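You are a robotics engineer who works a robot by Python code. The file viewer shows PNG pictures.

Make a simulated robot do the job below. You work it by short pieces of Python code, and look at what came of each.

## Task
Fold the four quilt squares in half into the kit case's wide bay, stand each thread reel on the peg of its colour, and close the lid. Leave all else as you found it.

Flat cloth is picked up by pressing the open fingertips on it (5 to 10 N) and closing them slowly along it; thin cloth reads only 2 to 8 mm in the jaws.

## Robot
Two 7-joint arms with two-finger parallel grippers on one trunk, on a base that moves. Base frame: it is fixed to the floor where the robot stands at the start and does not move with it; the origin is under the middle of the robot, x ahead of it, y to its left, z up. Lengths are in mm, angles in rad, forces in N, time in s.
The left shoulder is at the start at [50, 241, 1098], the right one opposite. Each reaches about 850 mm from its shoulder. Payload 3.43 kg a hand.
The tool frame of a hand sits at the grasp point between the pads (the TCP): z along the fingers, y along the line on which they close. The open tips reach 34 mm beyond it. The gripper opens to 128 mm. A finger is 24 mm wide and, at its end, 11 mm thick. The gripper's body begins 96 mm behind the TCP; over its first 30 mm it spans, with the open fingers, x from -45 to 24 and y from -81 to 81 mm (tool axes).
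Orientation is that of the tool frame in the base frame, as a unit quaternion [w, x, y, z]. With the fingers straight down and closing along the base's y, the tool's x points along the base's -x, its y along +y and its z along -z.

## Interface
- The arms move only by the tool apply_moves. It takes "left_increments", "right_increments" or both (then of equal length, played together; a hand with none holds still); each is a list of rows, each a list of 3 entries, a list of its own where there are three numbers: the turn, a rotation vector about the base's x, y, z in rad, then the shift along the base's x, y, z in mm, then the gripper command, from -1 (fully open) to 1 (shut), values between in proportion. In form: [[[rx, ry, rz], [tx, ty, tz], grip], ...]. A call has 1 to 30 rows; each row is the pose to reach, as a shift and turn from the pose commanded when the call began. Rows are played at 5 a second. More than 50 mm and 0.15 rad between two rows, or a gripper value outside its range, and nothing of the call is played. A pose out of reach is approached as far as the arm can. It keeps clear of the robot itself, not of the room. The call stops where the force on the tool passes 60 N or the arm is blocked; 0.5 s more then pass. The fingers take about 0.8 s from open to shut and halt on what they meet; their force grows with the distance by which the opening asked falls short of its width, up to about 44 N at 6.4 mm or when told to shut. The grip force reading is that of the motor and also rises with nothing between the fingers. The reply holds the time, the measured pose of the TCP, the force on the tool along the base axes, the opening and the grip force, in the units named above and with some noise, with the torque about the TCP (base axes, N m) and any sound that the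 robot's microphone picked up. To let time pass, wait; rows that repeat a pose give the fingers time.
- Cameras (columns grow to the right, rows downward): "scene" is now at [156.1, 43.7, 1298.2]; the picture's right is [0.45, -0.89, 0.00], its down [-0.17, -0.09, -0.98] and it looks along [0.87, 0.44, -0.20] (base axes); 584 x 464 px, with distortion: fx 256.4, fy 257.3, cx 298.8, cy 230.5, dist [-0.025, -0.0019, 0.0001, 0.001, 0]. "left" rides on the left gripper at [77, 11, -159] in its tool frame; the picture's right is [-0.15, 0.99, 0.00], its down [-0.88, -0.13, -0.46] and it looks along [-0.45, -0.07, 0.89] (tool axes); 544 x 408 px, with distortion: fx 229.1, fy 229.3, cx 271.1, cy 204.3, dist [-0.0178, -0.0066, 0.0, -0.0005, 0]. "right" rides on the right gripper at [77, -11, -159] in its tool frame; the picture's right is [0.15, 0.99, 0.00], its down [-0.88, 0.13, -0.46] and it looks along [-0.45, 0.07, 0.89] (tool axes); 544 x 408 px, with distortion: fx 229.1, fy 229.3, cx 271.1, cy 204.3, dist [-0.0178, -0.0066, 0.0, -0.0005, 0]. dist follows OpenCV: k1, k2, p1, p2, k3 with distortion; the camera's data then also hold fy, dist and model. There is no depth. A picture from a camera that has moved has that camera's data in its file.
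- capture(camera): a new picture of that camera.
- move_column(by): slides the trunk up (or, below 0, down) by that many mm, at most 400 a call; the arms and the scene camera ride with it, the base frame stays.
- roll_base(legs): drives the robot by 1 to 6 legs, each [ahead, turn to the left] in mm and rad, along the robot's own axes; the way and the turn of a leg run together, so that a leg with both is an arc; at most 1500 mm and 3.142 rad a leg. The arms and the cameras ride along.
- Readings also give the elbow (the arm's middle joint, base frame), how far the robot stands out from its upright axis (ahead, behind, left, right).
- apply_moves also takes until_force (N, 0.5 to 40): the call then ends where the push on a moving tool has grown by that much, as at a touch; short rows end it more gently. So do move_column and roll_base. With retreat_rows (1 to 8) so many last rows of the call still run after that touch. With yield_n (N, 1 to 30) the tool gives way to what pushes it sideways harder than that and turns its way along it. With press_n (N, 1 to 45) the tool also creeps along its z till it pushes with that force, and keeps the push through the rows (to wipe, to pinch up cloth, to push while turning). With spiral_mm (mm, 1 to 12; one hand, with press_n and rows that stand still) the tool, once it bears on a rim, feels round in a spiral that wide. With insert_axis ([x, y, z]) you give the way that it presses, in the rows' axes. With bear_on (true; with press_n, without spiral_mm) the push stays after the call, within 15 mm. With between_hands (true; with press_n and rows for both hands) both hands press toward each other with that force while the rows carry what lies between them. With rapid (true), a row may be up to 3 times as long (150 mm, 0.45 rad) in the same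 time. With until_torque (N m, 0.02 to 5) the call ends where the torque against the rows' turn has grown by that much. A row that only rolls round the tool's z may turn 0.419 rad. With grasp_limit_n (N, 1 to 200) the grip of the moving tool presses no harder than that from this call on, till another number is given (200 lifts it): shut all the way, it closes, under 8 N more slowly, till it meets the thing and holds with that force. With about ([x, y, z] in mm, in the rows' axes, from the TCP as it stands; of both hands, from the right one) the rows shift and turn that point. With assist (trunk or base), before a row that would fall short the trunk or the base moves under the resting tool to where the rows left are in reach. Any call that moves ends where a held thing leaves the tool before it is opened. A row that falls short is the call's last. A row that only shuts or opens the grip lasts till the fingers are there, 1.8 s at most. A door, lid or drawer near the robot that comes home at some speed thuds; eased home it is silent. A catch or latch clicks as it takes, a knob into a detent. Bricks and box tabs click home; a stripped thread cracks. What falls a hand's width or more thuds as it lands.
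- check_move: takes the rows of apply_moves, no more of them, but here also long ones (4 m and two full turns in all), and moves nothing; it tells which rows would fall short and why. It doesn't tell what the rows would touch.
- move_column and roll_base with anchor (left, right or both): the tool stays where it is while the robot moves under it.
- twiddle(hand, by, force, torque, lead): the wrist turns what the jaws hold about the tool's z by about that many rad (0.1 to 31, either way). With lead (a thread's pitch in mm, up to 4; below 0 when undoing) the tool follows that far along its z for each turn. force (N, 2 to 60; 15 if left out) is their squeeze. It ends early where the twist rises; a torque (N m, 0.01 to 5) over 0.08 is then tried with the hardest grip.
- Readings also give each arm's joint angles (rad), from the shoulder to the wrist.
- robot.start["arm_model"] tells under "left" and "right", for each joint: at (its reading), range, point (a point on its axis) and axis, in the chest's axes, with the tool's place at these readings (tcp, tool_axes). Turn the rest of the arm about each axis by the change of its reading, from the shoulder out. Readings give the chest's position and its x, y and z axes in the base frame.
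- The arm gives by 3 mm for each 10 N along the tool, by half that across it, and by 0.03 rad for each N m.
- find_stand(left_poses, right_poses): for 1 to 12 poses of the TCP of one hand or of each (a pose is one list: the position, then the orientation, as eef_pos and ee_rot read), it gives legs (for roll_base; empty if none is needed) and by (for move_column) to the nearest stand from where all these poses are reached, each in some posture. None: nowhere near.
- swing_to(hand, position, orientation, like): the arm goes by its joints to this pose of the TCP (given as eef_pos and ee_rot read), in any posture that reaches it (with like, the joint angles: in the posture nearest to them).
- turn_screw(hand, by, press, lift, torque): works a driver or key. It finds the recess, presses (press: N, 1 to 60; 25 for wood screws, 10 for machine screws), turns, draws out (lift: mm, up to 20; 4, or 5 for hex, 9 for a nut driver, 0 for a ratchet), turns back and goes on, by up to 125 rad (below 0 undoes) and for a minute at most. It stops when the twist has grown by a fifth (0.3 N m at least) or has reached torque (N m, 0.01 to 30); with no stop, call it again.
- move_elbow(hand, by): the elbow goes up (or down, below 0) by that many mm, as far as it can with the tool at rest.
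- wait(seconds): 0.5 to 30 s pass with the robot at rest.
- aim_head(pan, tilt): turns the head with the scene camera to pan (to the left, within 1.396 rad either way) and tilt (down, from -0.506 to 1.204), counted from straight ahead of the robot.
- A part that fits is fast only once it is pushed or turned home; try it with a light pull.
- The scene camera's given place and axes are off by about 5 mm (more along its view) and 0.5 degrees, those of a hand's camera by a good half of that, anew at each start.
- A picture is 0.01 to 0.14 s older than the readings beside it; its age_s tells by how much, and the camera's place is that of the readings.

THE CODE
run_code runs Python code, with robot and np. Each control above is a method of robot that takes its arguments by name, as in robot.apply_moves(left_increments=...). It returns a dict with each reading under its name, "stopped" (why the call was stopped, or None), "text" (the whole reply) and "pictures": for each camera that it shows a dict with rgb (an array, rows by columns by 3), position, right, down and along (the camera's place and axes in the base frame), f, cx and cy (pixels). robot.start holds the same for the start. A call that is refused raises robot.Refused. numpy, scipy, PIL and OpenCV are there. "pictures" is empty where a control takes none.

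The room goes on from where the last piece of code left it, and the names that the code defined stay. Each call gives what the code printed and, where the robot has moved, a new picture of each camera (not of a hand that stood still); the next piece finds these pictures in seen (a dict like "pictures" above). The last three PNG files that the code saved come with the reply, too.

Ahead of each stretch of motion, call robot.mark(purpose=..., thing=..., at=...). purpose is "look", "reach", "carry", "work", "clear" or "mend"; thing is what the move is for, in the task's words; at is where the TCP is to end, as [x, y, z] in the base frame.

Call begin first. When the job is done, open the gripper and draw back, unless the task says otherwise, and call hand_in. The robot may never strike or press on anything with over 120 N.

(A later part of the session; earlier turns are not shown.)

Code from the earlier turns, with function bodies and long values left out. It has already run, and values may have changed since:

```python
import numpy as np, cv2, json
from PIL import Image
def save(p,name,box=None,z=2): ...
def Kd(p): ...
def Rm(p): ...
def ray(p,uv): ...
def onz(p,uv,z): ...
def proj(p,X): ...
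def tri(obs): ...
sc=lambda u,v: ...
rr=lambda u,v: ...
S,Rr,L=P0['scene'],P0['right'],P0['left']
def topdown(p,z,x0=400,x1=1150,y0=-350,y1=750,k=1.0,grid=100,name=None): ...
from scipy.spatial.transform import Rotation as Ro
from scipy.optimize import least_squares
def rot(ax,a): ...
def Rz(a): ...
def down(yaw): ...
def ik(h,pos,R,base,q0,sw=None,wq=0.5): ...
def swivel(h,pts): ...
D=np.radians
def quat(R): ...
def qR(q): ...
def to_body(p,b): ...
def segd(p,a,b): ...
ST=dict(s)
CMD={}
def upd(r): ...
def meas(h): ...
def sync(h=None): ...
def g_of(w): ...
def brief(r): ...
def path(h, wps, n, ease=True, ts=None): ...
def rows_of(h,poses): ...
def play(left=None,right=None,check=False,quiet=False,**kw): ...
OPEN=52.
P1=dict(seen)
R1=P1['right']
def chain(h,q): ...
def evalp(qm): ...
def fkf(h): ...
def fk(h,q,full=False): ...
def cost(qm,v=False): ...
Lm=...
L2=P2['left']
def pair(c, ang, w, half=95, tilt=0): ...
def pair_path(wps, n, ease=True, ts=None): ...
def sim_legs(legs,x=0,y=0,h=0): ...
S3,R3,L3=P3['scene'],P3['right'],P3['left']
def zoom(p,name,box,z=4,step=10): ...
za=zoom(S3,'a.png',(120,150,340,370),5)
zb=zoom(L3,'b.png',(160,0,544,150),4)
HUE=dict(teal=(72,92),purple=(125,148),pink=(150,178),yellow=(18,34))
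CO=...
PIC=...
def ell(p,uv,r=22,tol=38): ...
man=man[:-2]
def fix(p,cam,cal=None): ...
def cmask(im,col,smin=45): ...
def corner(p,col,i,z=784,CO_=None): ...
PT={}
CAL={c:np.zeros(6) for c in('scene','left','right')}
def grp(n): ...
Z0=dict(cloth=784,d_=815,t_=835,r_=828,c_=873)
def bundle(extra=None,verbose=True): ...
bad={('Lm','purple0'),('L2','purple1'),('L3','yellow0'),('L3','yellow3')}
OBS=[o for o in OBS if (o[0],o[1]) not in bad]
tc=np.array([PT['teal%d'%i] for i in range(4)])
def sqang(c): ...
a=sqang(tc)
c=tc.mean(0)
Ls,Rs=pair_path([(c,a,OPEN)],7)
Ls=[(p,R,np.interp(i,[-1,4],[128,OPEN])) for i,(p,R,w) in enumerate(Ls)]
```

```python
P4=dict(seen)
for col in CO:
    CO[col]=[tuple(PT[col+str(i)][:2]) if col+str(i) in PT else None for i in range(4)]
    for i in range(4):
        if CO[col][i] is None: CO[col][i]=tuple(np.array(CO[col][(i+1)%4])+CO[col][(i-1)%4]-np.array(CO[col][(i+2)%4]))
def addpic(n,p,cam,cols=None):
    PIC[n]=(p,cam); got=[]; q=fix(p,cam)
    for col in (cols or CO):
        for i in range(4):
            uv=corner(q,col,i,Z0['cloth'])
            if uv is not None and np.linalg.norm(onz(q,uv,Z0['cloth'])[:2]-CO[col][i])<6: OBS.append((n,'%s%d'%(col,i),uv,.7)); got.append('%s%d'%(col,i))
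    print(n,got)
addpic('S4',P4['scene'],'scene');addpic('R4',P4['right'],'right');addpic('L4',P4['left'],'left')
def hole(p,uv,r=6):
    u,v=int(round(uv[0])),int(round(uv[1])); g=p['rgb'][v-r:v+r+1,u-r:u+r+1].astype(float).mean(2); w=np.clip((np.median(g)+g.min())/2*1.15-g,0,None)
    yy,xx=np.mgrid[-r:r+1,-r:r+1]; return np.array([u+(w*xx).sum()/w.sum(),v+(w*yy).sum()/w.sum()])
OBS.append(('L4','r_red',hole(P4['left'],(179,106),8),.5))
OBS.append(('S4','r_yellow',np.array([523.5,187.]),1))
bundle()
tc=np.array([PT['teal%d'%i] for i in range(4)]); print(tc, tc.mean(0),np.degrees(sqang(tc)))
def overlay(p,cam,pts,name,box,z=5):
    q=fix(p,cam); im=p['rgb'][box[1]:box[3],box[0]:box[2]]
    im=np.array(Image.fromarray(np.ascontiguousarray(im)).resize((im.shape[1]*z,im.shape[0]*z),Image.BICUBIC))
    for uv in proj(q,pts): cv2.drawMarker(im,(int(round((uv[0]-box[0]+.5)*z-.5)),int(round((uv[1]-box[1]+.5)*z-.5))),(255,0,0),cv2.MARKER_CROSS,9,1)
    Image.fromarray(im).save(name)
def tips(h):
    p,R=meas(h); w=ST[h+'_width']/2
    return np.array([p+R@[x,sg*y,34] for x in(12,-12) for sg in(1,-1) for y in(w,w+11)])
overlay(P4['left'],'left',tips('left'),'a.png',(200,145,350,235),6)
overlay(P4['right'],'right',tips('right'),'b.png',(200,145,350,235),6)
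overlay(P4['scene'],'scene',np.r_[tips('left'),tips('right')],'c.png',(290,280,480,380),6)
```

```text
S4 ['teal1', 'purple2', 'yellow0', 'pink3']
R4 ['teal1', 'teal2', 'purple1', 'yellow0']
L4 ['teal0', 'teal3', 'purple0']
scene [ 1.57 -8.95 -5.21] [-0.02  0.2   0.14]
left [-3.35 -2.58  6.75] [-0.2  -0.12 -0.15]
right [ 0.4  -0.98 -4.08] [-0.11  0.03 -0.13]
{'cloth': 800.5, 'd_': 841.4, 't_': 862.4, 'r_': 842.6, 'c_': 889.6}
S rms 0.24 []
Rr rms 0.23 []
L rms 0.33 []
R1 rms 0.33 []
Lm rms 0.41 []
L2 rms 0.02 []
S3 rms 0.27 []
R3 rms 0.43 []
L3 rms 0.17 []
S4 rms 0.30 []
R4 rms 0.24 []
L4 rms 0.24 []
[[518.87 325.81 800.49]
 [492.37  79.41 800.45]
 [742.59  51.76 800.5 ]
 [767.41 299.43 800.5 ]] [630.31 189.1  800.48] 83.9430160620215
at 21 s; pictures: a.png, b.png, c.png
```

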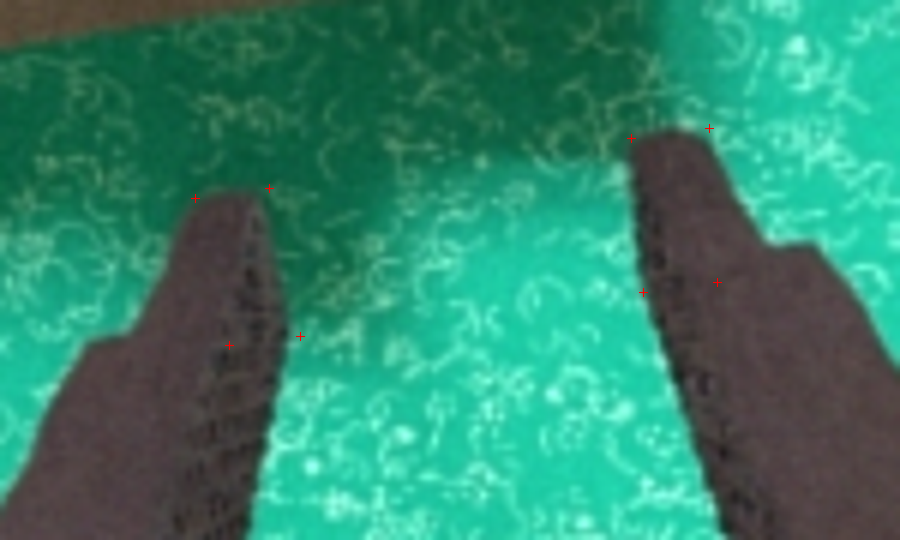

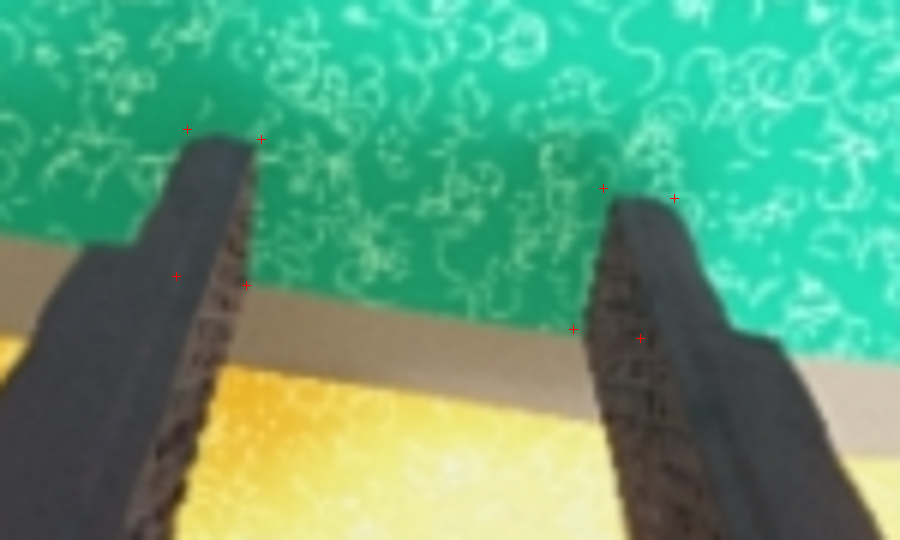

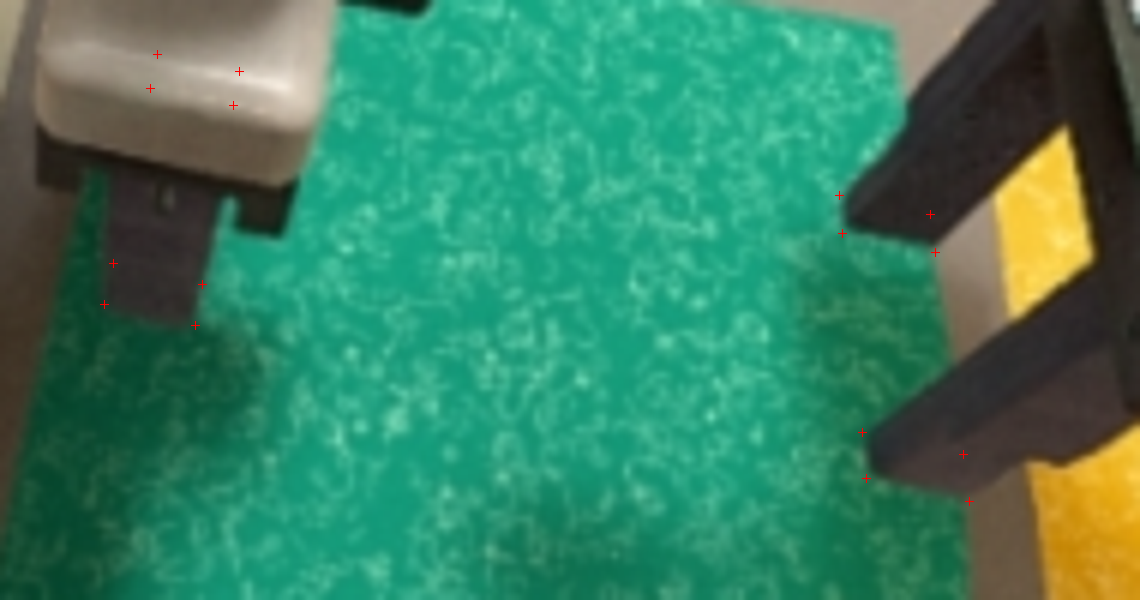

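```python
a=sqang(tc); c=tc.mean(0); c[2]=839
Ls,Rs=pair_path([(c,a,OPEN)],5)
robot.mark(purpose='reach',thing='teal quilt square',at=(Ls[-1][0]-[0,0,5]).tolist())
r=play(Ls,Rs)
r=play([Ls[-1]]*5,[Rs[-1]]*5,press_n=7)
```

```text
t 22.4 stopped None
 left [640.0, 283.2, 838.6] yaw 84.1 z [ 0.  0. -1.] F [1.9, -0.4, 0.4] w 52.0 g 0.1 q [ 2.02  0.45 -2.1   2.22  1.72 -1.08  0.33]
 right [620.6, 94.5, 839.1] yaw 83.8 z [-0. -0. -1.] F [0.1, 0.7, 0.2] w 52.0 g 0.0 q [ 2.22  0.25 -2.37  2.03  2.02 -0.83  2.65]
 base [311.2, 309.6, -0.369] chest [309.4, 310.8, 1098.2] ["left joints allow a turn about the tool's z of: [3.316, -2.967]", "right joints allow a turn about the tool's z of: [0.524, -5.76]"]
t 23.6 stopped None
 left [639.8, 283.5, 835.7] yaw 84.1 z [ 0.  0. -1.] F [2.1, -0.3, 6.5] w 52.0 g 0.0 q [ 2.01  0.45 -2.11  2.22  1.71 -1.08  0.33]
 right [620.4, 94.5, 834.9] yaw 83.8 z [-0. -0. -1.] F [-1.5, -0.4, 8.6] w 52.0 g 0.1 q [ 2.21  0.24 -2.37  2.03  2.01 -0.82  2.65]
 base [311.2, 309.6, -0.369] chest [308.6, 311.2, 1098.3] ["left joints allow a turn about the tool's z of: [3.316, -2.967]", "right joints allow a turn about the tool's z of: [0.524, -5.76]"]
at 24 s; pictures: scene, right, left
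```

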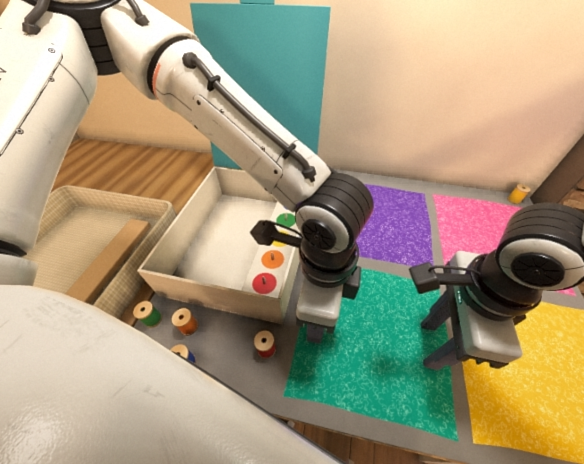

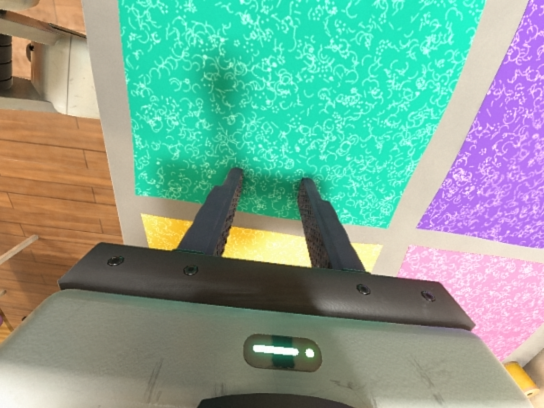

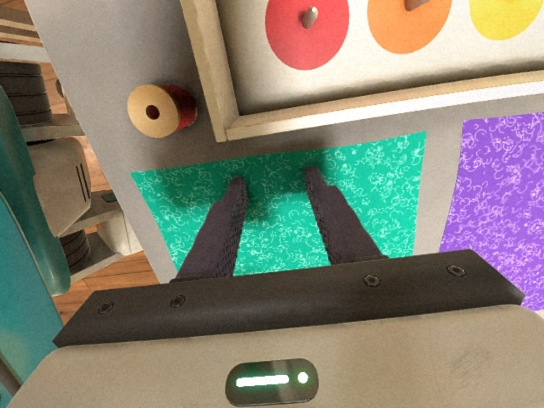

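```python
def hold(h,ws): return [(CMD[h][0],CMD[h][1],w) for w in ws]
WS=[46,40,34,28,22,16,10,0,0]
robot.mark(purpose='work',thing='teal quilt square',at=CMD['left'][0].tolist())
r=play(hold('left',WS),hold('right',WS),press_n=7)
```

```text
t 32.3 stopped None
 left [638.9, 282.9, 835.6] yaw 83.8 z [ 0. -0. -1.] F [0.5, 0.9, 9.0] w 1.8 g 25.6 q [ 2.01  0.45 -2.1   2.22  1.7  -1.08  0.33]
 right [619.8, 95.0, 835.0] yaw 84.1 z [ 0.01 -0.   -1.  ] F [-1.1, -0.3, 6.6] w 2.3 g 22.6 q [ 2.22  0.25 -2.37  2.04  2.   -0.81  2.66]
 base [311.2, 309.6, -0.369] chest [308.6, 311.1, 1098.3] ["left joints allow a turn about the tool's z of: [3.316, -2.967]", "right joints allow a turn about the tool's z of: [0.524, -5.76]"]
at 32 s; pictures: scene, right, left
```

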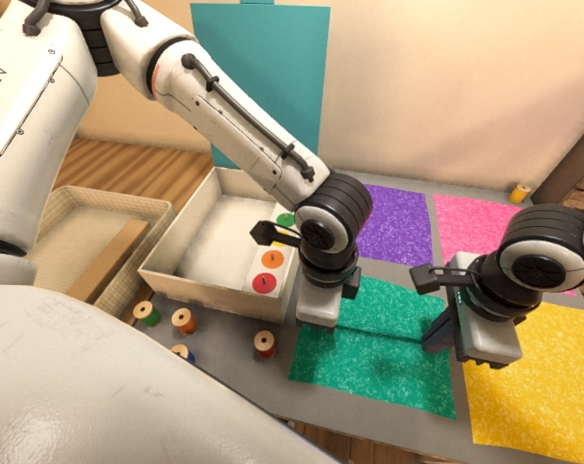

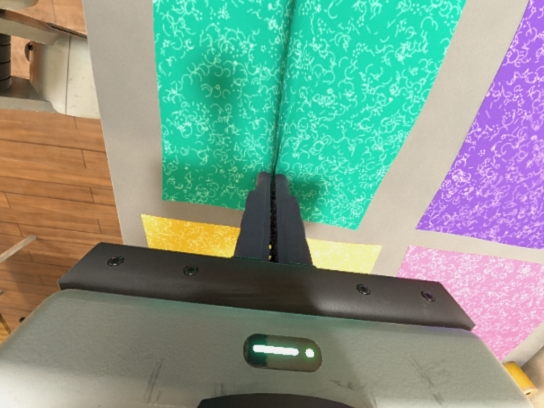

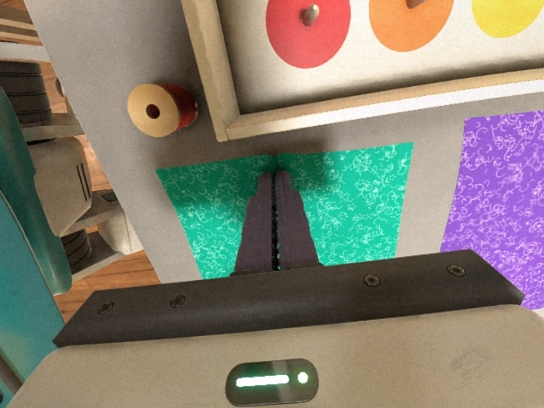

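```python
P5=dict(seen); ZT=800.8
def F(cam,P=None): return fix((P or seen)[cam],cam)
cen=tc.mean(0); e=np.array([np.sin(a),-np.cos(a),0])
for cam,uv in(('left',(156,168.5)),('left',(413,142)),('right',(163,200)),('right',(359,230))): print(cam,((onz(F(cam),uv,ZT)-cen)@e).round(1))
c=cen.copy(); c[2]=1030
Ls,Rs=pair_path([(c,a,0)],10)
Ls=[(p,R,0) for p,R,w in Ls];Rs=[(p,R,0) for p,R,w in Rs]
robot.mark(purpose='carry',thing='teal quilt square',at=Ls[-1][0].tolist())
r=play(Ls,Rs)
```

```text
left -101.0
left 113.9
right -99.2
right 98.1
t 34.9 stopped None
 left [641.3, 284.1, 1027.1] yaw 84.0 z [ 0.  0. -1.] F [0.3, -2.8, -0.2] w 1.8 g 25.6 q [ 2.31  0.56 -1.78  2.06  2.22 -1.48  0.1 ]
 right [621.0, 94.6, 1027.8] yaw 84.0 z [-0.    0.01 -1.  ] F [0.4, 0.4, -0.8] w 2.3 g 22.3 q [ 2.51  0.41 -2.11  1.88  2.38 -1.31  2.42]
 base [311.2, 309.6, -0.369] chest [309.3, 311.0, 1098.8] ["left joints allow a turn about the tool's z of: [3.316, -3.491]", "right joints allow a turn about the tool's z of: [0.873, -5.76]"]
at 35 s; pictures: scene, right, left
```

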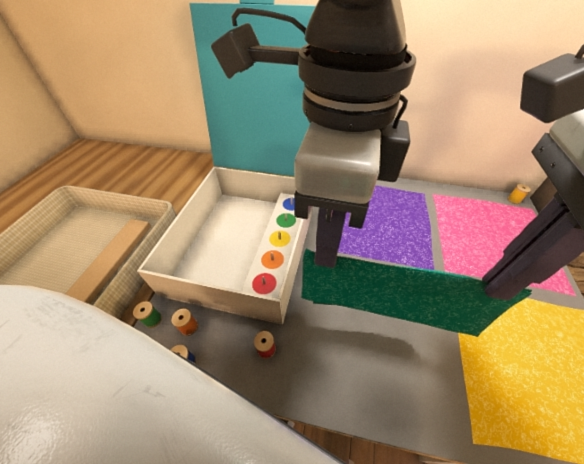

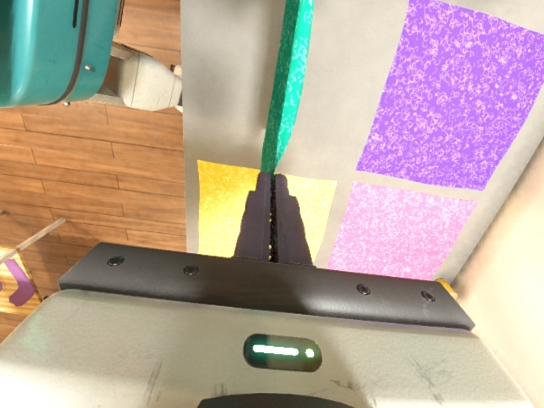

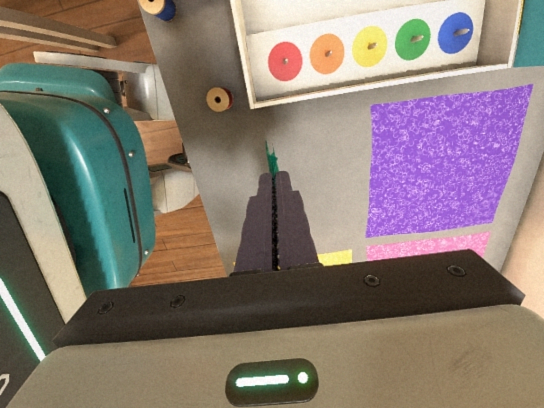

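```python
P6=dict(seen)
cc=np.array([PT[k] for k in('c_nl','c_nr','c_fr','c_fl')]); CC=cc.mean(0); TH=sqang(cc)-np.pi/2
U=np.array([np.cos(TH),np.sin(TH),0]); V=np.array([-np.sin(TH),np.cos(TH),0])
def cu(p): p=np.array(p); return np.array([(p-CC)@U,(p-CC)@V,p[2]]).round(1)
def cw(u,v,z): p=CC+u*U+v*V; p[2]=z; return p
print(CC,np.degrees(TH),[cu(x) for x in cc])
S3f=fix(S3,'scene'); L3f=fix(L3,'left')
print('platform edge',[cu(onz(S3f,za(*uv),841)) for uv in((803,215),(612,698))],cu(onz(L3f,zb(222,100),841)))
print('floor far-left',[cu(onz(S3f,za(512,222),z)) for z in(803,806,810)])
for k in PT:
    if k[:2] in('d_','t_','r_'): print(k,cu(PT[k]))
Sf=fix(S,'scene'); S6=F('scene')
for uv0,uv1 in((sc(390,97),(190.5,3)),(sc(563,111),(330.5,7))):
    X,e_=tri([(Sf,uv0),(fix(P4['scene'],'scene'),uv1)]); print('lid top',cu(X),e_)
zoom(P6['scene'],'a.png',(285,225,545,355),5)
def body_equiv(p,R,bnew):
    # the pose that stands to the robot now as (p,R) will once it is at heading bnew
    cp=np.array(ST['chest position']); A=np.array(ST['chest axes']); hn=np.arctan2(A[0,1],A[0,0]); M=Rz(hn-bnew)
    return cp+M@(np.array(p)-cp),M@R
def tipwp(u,v,ztip,tilt,w=0,half=95):
    ang=TH+np.pi; R=rot(-U,tilt)@down(ang); return (cw(u,v,ztip)-34*R[:,2],ang,w,half,tilt)
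for hd in(28,32,36):
    cp=np.array(ST['chest position']); A=np.array(ST['chest axes']); hn=np.arctan2(A[0,1],A[0,0]); dl=hn-D(hd)
    wps=[tipwp(0,60,1025,0),tipwp(0,98,935,D(-10)),tipwp(0,-3,823,D(-20))]
    wps=[(cp+Rz(dl)@(w[0]-cp),w[1]+dl,*w[2:]) for w in wps]
    Ls,Rs=pair_path(wps,22); print(hd); play(Ls,Rs,check=True)
```

```text
[787.4  452.62 889.58] -5.239965289505569 [array([-149. ,  122.3,  889.6]), array([-150.2, -122.4,  889.6]), array([ 150.1, -122.4,  889.6]), array([149.1, 122.5, 889.6])]
platform edge [array([143.4, -41.8, 841. ]), array([-121.1,  -43.3,  841. ])] [-144.8  -42.7  841. ]
floor far-left [array([147.9, 120.8, 803. ]), array([144.8, 118.7, 806. ]), array([140.7, 115.9, 810. ])]
d_blue [110.9 -77.6 841.4]
d_green [ 58.1 -77.4 841.4]
d_orange [-48.  -77.4 841.4]
d_red [-100.9  -77.4  841.4]
d_yellow [  4.8 -77.3 841.4]
r_blue [-243.8   13.8  842.6]
r_green [-193.6  107.1  842.6]
r_orange [-191.1   37.1  842.6]
r_red [-196.2 -107.1  842.6]
r_yellow [ 296.2 -635.6  842.6]
t_blue [111.  -77.7 862.4]
t_green [ 57.3 -78.1 862.5]
t_orange [-48.3 -78.1 862.5]
t_red [-101.1  -78.2  862.4]
t_yellow [  4.2 -78.1 862.5]
lid top [ 198.8  112.2 1183.8] [[0.0, 0.1], [-0.1, -0.2]]
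lid top [ 203.9 -124.5 1182.8] [[0.0, 0.1], [0.0, -0.4]]
28
every row is in reach
32
every row is in reach
36
left hand would fall short: row 22 (row 22: the arm would meet the robot's body; short by 9.0 mm and 0.0 rad; no clear posture reaches the last pose from here; it does with the tool turned by [-0.227, -0.122, -0.087] rad about the base axes; with assist the robot looks for a place from which the rows are in reach)
at 35 s; pictures: scene, a.png
```

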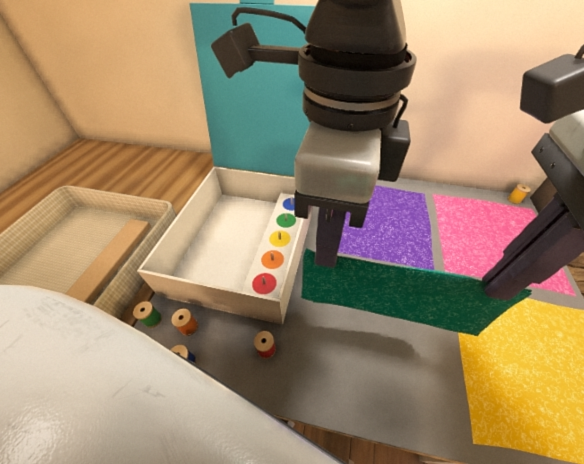

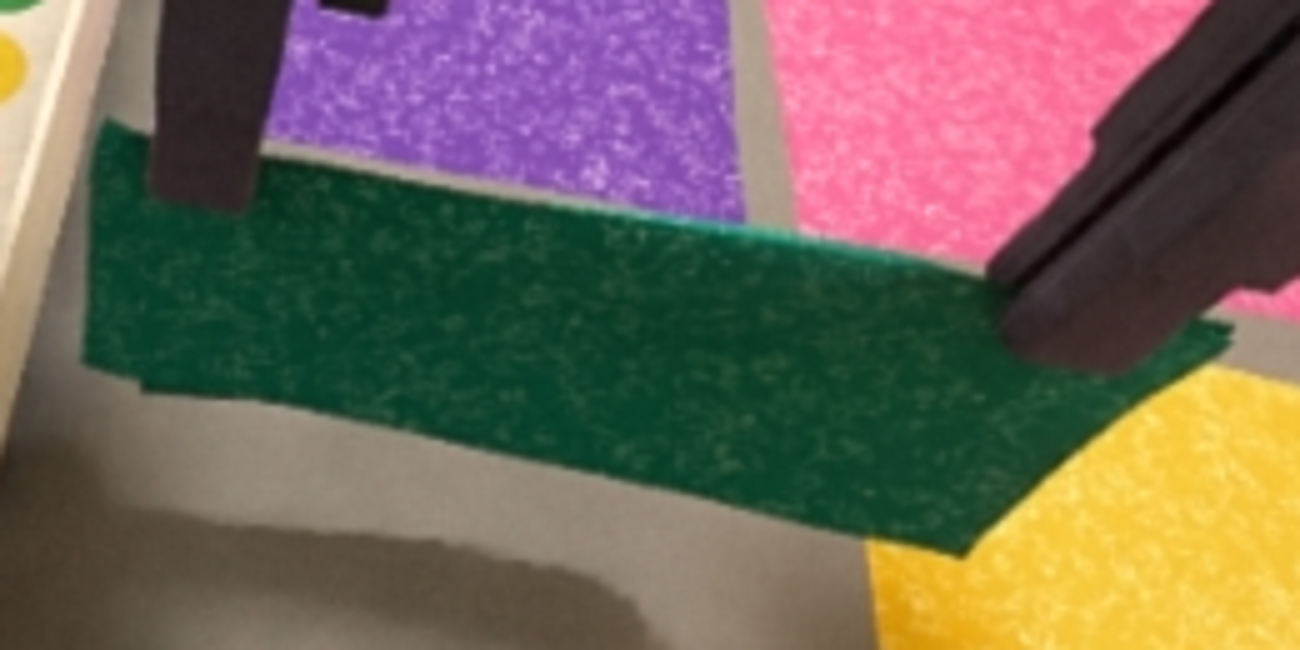

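```python
def heading(): A=np.array(ST['chest axes']); return np.arctan2(A[0,1],A[0,0])
def pre_wp(hd=D(30)):
    cp=np.array(ST['chest position']); dl=heading()-hd; w=tipwp(-55,25,1028,0)
    return (cp+Rz(dl)@(w[0]-cp),w[1]+dl,*w[2:])
def shut(Ls,Rs,w=0): return [(p,R,w) for p,R,_ in Ls],[(p,R,w) for p,R,_ in Rs]
Ls,Rs=shut(*pair_path([pre_wp()],9))
r=play(Ls,Rs,check=True)
if 'every row' in r['text']:
    robot.mark(purpose='carry',thing='teal quilt square',at=cw(-95,6,856).tolist())
    r=play(Ls,Rs)
    r=upd(robot.roll_base(legs=[[0,float(D(30)-heading())]])); brief(r); sync()
    print(cu(meas('left')[0]),cu(meas('right')[0]),np.degrees(heading()))
```

```text
every row is in reach
t 37.6 stopped None
 left [658.1, 165.3, 1058.7] yaw 123.3 z [-0.    0.01 -1.  ] F [2.3, 0.9, 1.3] w 1.8 g 25.5 q [ 2.35  0.16 -1.87  1.58  2.35 -1.47  0.64]
 right [761.7, 6.5, 1059.6] yaw 123.2 z [-0.01 -0.   -1.  ] F [0.2, 1.6, 0.3] w 2.3 g 23.0 q [ 2.19  0.27 -2.01  1.13  2.21 -1.63  1.36]
 base [311.2, 309.6, -0.369] chest [309.3, 310.9, 1099.0] ["left joints allow a turn about the tool's z of: [3.84, -2.618]", "right joints allow a turn about the tool's z of: [1.745, -4.363]"]
t 44.4 stopped stopped in leg 1: the robot was blocked (the scanner: something stands in the base's way); the commanded pose is now the measured one
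 left [647.8, 479.1, 1058.9] yaw 172.7 z [-0.01 -0.   -1.  ] F [1.0, 1.8, 1.2] w 1.8 g 25.2 q [ 2.35  0.16 -1.87  1.58  2.35 -1.47  0.65]
 right [835.9, 452.1, 1059.1] yaw 172.1 z [-0.   -0.01 -1.  ] F [-0.9, -0.3, -0.2] w 2.1 g 22.5 q [ 2.19  0.28 -2.01  1.14  2.2  -1.63  1.36]
 base [310.3, 308.8, 0.481] chest [309.3, 310.9, 1099.0] ['stops so far: 1', "stopped in leg 1: the robot was blocked (the scanner: something stands in the base's way); the commanded pose is now the measured one"]
[-141.4   13.6 1058.9] [  48.3    3.9 1059.1] 27.71050659240548
at 44 s; pictures: scene, right, left
```

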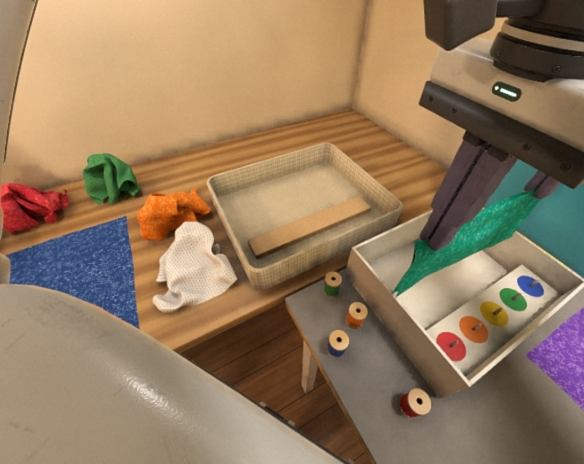

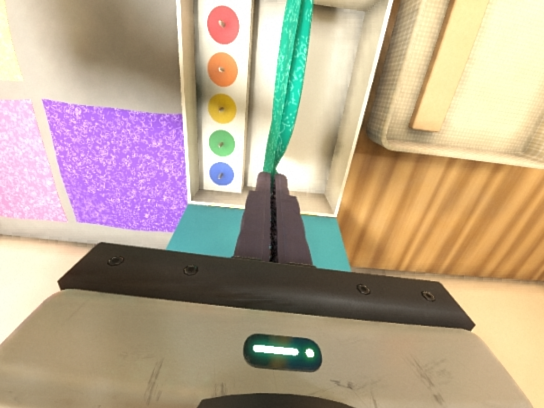

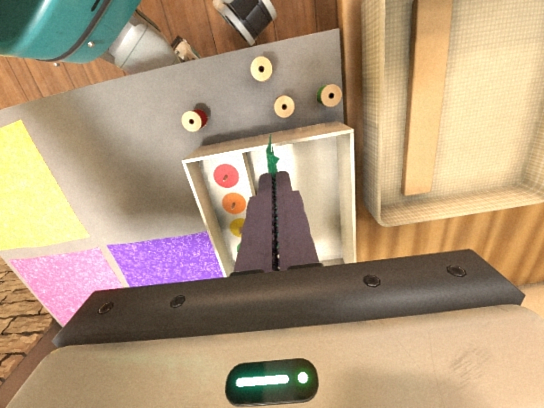

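```python
P7=dict(seen)
for cam in('scene','left','right'):
    ks=[k for k in PT if k[:2] in('d_','r_','c_')]
    overlay(P7[cam],cam,np.array([PT[k] for k in ks]),cam+'.png',dict(scene=(300,200,584,440),left=(160,40,380,260),right=(160,0,400,230))[cam],4)
def backbox():
    p,R=np.array(P6['scene']['position']),None
    q=fix(P6['scene'],'scene'); T=np.array([641.3,284.1,1027.1]); Rt=down(D(84))
    for uv in((410,123),(408,160),(398,182)):
        o,v=ray(q,uv)
        for yy in(-20,0,20):
            t=(yy-(o-T)@Rt[:,1])/(v@Rt[:,1]); print(uv,(Rt.T@(o+t*v-T)).round(),end=' ')
        print()
backbox()
def lay_wps(zf=806,du=-2):
    return [tipwp(-15+du,70,zf+185,D(-5)),tipwp(du,98,zf+128,D(-10)),tipwp(du,82,zf+92,D(-12)),tipwp(du,40,zf+46,D(-15)),tipwp(du,6,zf+18,D(-15))]
Ls,Rs=shut(*pair_path(lay_wps(),24)); r=play(Ls,Rs,check=True)
```

```text
(410, 123) [ -41.  -20. -147.] (410, 123) [ -45.    0. -138.] (410, 123) [ -49.   20. -129.] 
(408, 160) [ -47.  -20. -122.] (408, 160) [ -52.    0. -110.] (408, 160) [-57.  20. -98.] 
(398, 182) [ -46.  -20. -103.] (398, 182) [-51.   0. -89.] (398, 182) [-55.  20. -74.] 
every row is in reach
at 44 s; pictures: scene, scene.png, left.png, right.png
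```

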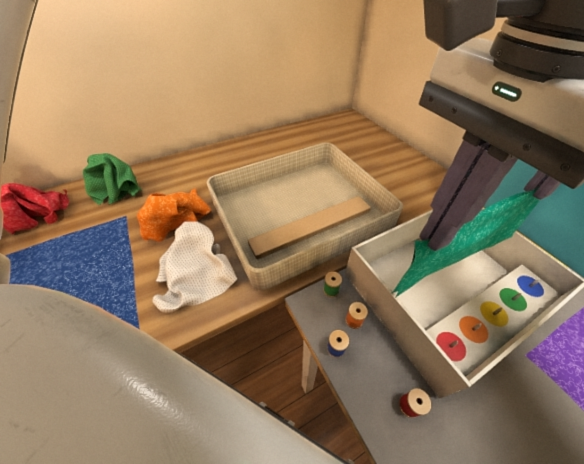

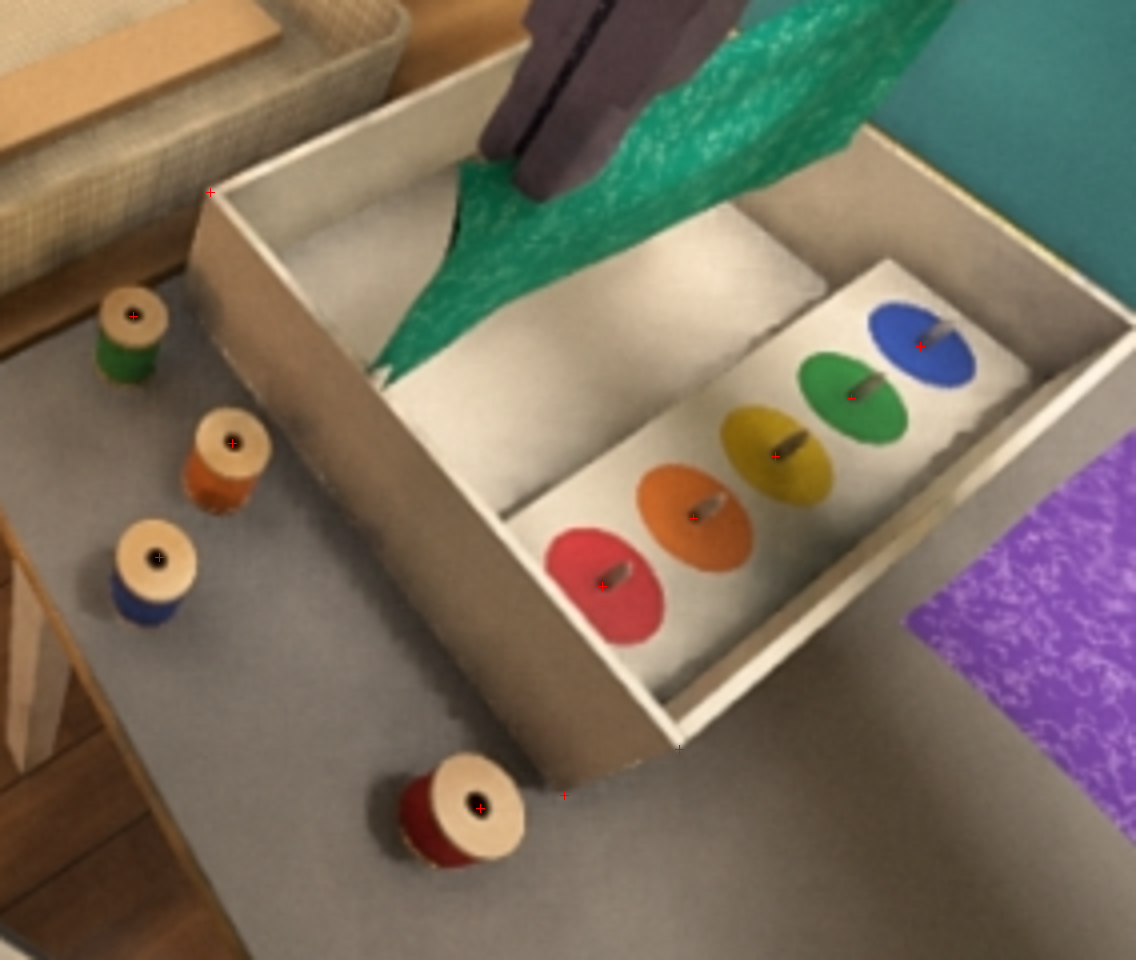

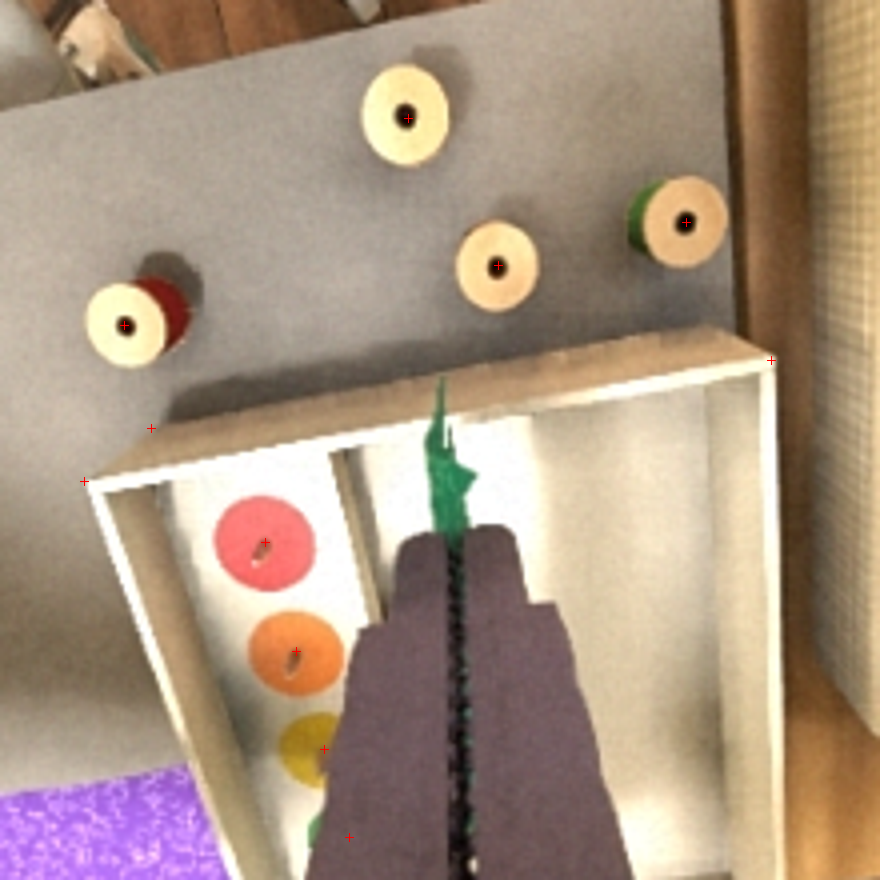

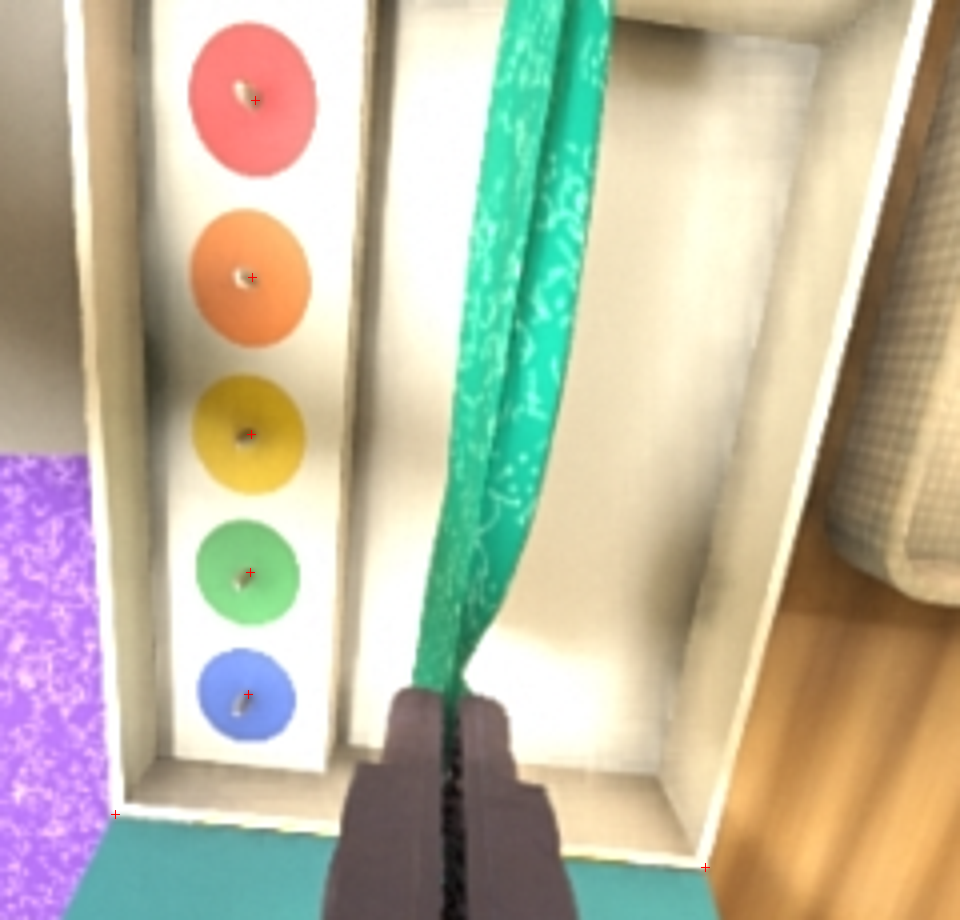

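```python
def lay_wps(zf=806,du=-2,vend=6):
    return [tipwp(-6+du,66,1008,D(-5)),tipwp(du,98,zf+128,D(-10)),tipwp(du,82,zf+92,D(-12)),tipwp(du,40,zf+46,D(-15)),tipwp(du,vend,zf+18,D(-15))]
Ls,Rs=shut(*pair_path(lay_wps(),24,ts=[.24,.5,.64,.84,1])); r=play(Ls,Rs,check=True)
if 'every row' in r['text']:
    robot.mark(purpose='carry',thing='teal quilt square',at=Ls[-1][0].tolist())
    r=play(Ls,Rs)
    print(cu(meas('left')[0]),cu(meas('right')[0]))
```

```text
every row is in reach
t 49.7 stopped None
 left [690.4, 458.7, 856.3] yaw 174.8 z [ 0.02  0.25 -0.97] F [1.4, 0.2, 2.0] w 1.8 g 24.9 q [ 2.04 -0.2  -2.1   1.53  1.97 -1.24  0.94]
 right [879.3, 441.1, 856.4] yaw 174.8 z [ 0.03  0.26 -0.97] F [-1.3, -0.6, 0.9] w 2.1 g 22.8 q [ 1.88  0.55 -2.11  1.45  1.96 -0.99  1.32]
 base [310.3, 308.8, 0.481] chest [309.3, 310.9, 1099.0] ["left joints allow a turn about the tool's z of: [4.014, -1.047]", "right joints allow a turn about the tool's z of: [1.92, -4.363]", 'stops so far: 1']
[-97.2  -2.8 856.3] [ 92.6  -3.1 856.4]
at 50 s; pictures: scene, right, left
```

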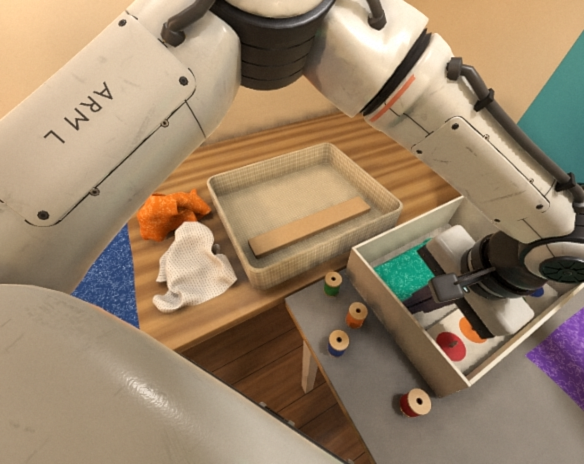

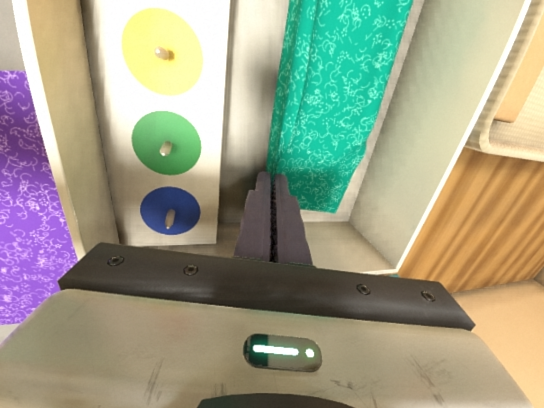

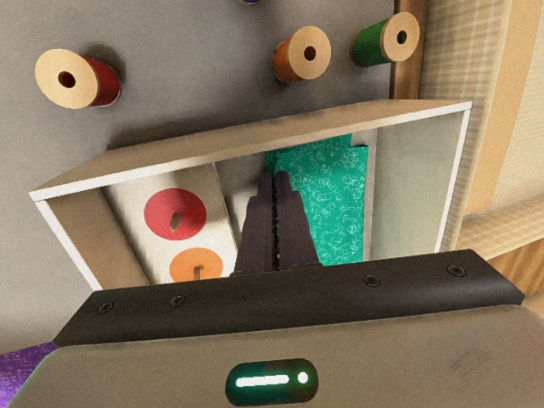

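```python
P8=dict(seen)
def casemap(p,cam,z,name,k=3,u0=-165,u1=165,v0=-135,v1=135):
    q=fix(p,cam); us=np.arange(u1,u0,-1/k); vs=np.arange(v1,v0,-1/k); A,B=np.meshgrid(us,vs,indexing='ij')
    pts=CC[None]+A.ravel()[:,None]*U+B.ravel()[:,None]*V; pts[:,2]=z
    c=(pts-q['position'])@Rm(q); K,d=Kd(q); x=c[:,0]/c[:,2]; y=c[:,1]/c[:,2]; r2=x*x+y*y; f=1+d[0]*r2+d[1]*r2*r2
    uu=K[0,0]*(x*f+2*d[2]*x*y+d[3]*(r2+2*x*x))+K[0,2]; vv=K[1,1]*(y*f+d[2]*(r2+2*y*y)+2*d[3]*x*y)+K[1,2]; uu[(c[:,2]<=0)|(r2>3.5)]=-9
    im=cv2.remap(p['rgb'],uu.reshape(A.shape).astype('f4'),vv.reshape(A.shape).astype('f4'),cv2.INTER_CUBIC)
    px=lambda u,v:(int((v1-v)*k),int((u1-u)*k))
    cv2.rectangle(im,px(145,118),px(-145,-42.5),(255,0,0),1); cv2.rectangle(im,px(125,100),px(-125,-25),(0,0,255),1)
    if name: Image.fromarray(im).save(name)
    return im
Image.fromarray(np.hstack([casemap(P8[c],c,808,None,2) for c in('left','right','scene')])).save('a.png')
zoom(P8['left'],'b.png',(220,110,400,280),5)
```

```text
at 50 s; pictures: a.png, b.png
```

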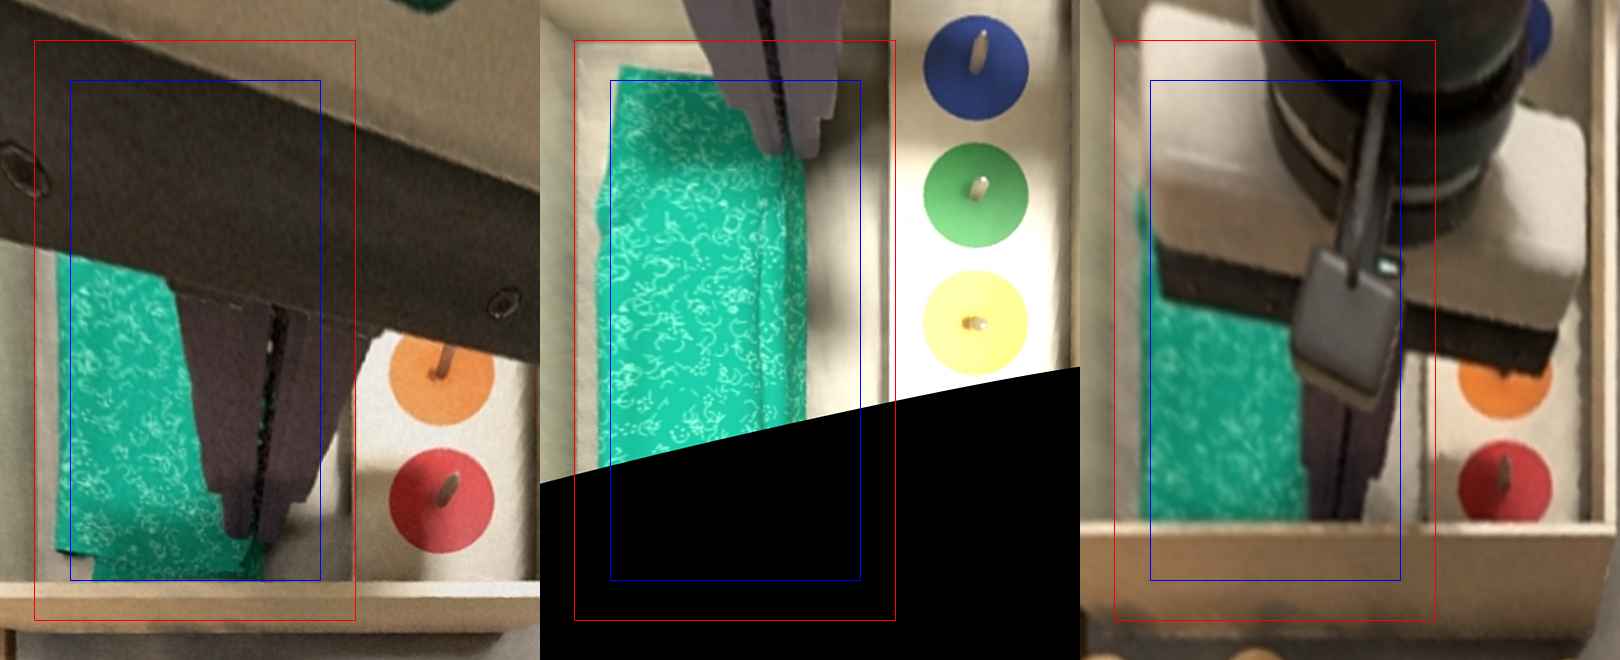

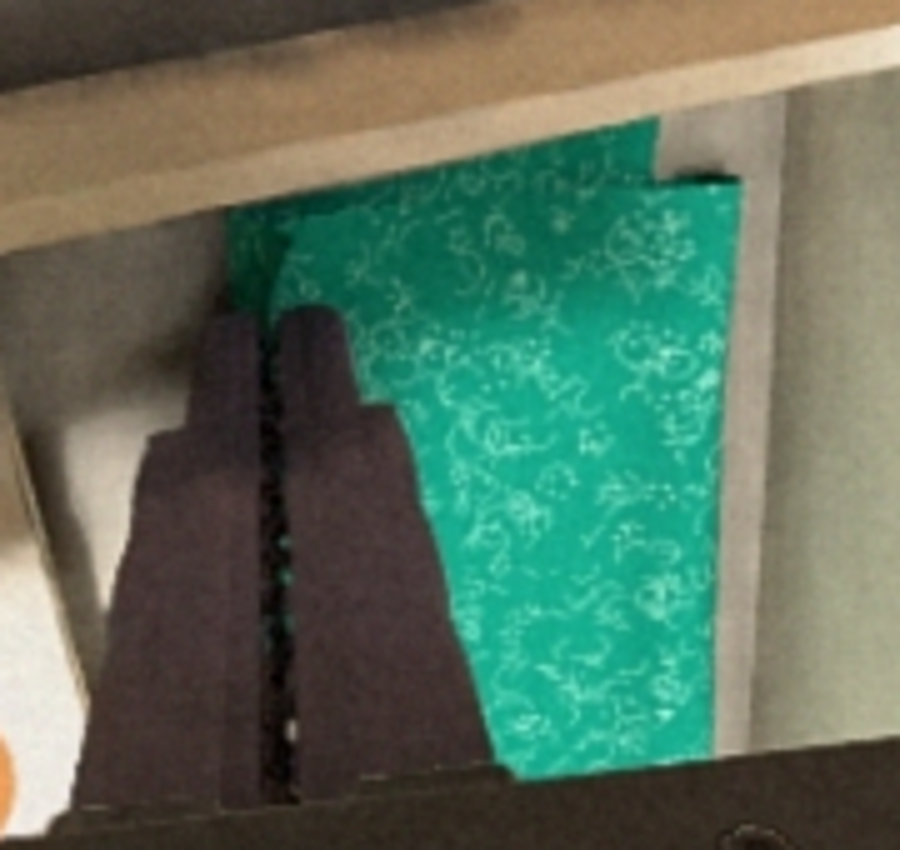

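```python
def release_rows(zf=806,du=-2,vend=6):
    a1=[pair(*tipwp(du,vend-3,zf+17,D(-15),28)),pair(*tipwp(du,vend-5,zf+17,D(-15),28))]
    keep={h:list(CMD[h]) for h in CMD}
    CMD['left']=list(a1[-1][0]); CMD['right']=list(a1[-1][1])
    Ls,Rs=pair_path([tipwp(du,vend-16,zf+50,D(-13),36),tipwp(du-12,10,950,D(-4),OPEN),tipwp(-45,15,975,0,OPEN)],10)
    CMD.update(keep)
    return [x[0] for x in a1]+Ls,[x[1] for x in a1]+Rs
Ls,Rs=release_rows(); r=play(Ls,Rs,check=True)
if 'every row' in r['text']:
    robot.mark(purpose='clear',thing='teal quilt square',at=Ls[-1][0].tolist())
    r=play(Ls,Rs)
    Pn={c:robot.capture(camera=c)['pictures'][c] for c in('left','right','scene')}
    Image.fromarray(np.hstack([casemap(Pn[c],c,810,None,2) for c in('left','right','scene')])).save('a.png')
```

```text
every row is in reach
t 52.5 stopped None
 left [649.2, 480.3, 1008.9] yaw 174.6 z [ 0.01  0.   -1.  ] F [-0.2, 2.3, 0.8] w 53.3 g 0.0 q [ 2.23  0.18 -1.84  1.68  2.2  -1.41  0.78]
 right [838.7, 463.0, 1009.5] yaw 174.6 z [ 0.  0. -1.] F [-0.2, -0.5, 0.1] w 50.2 g 0.1 q [ 2.12  0.28 -2.03  1.2   2.16 -1.52  1.35]
 base [310.4, 308.8, 0.481] chest [309.5, 310.9, 1098.8] ["left joints allow a turn about the tool's z of: [3.84, -2.618]", "right joints allow a turn about the tool's z of: [1.92, -4.363]", 'stops so far: 1']
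at 52 s; pictures: scene, right, left, a.png
```

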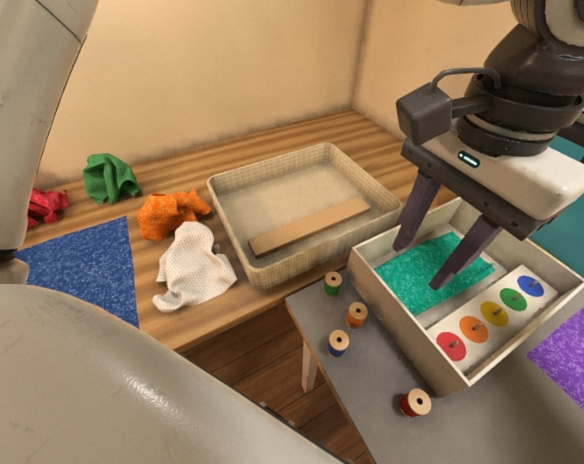

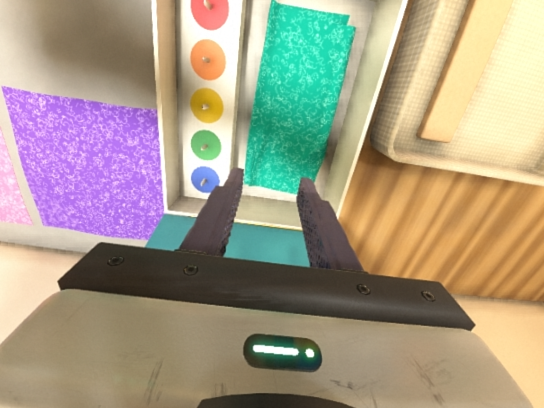

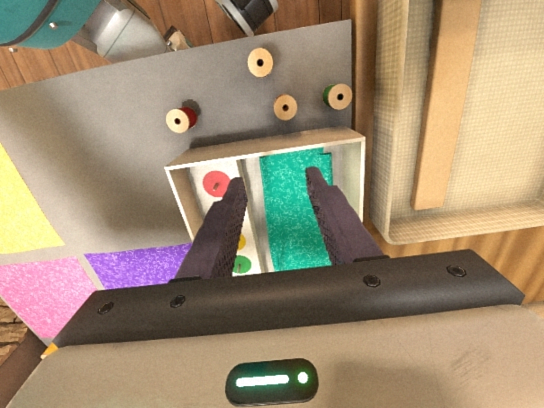

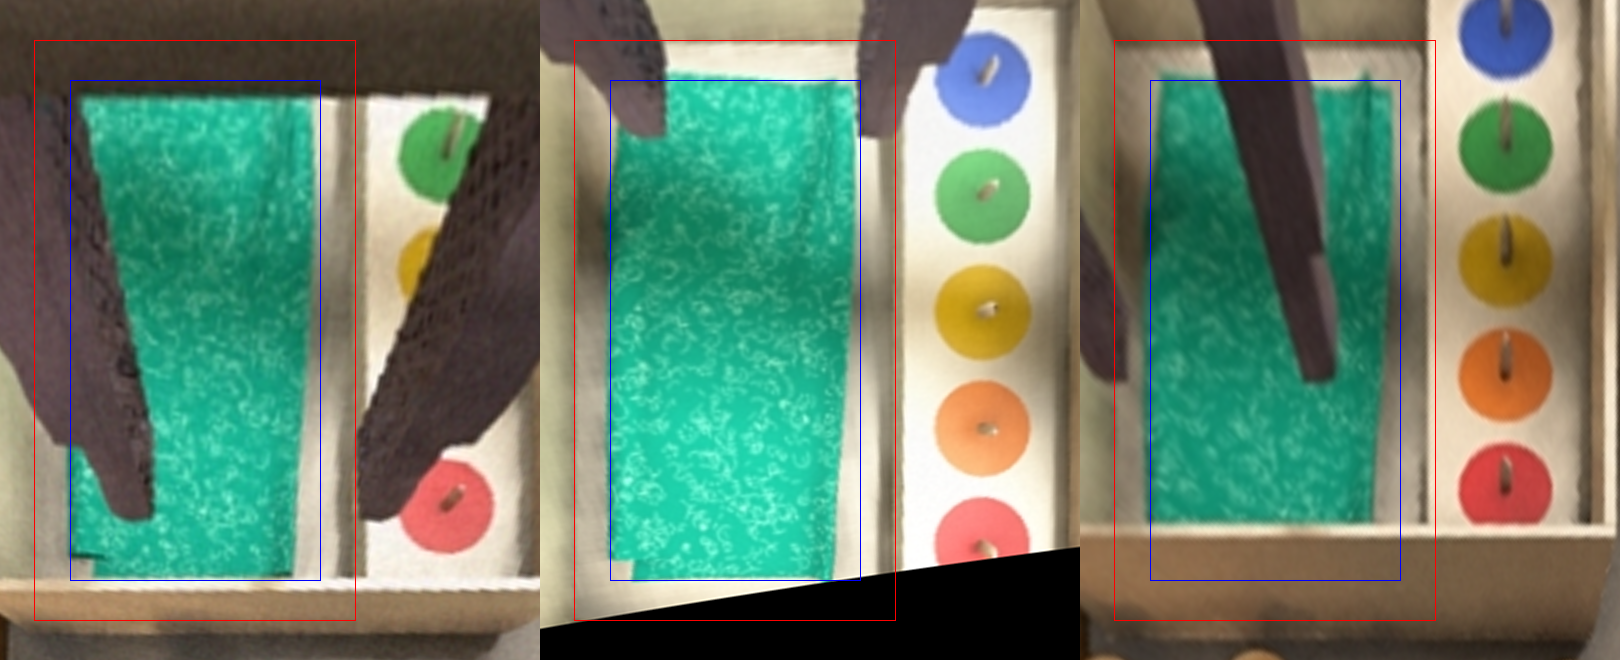

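```python
P9=dict(seen)
zoom(P9['scene'],'a.png',(360,215,510,325),8)
zoom(P9['right'],'b.png',(225,0,375,205),5)
zoom(P9['left'],'c.png',(240,135,350,275),7)
```

```text
at 52 s; pictures: a.png, b.png, c.png
```

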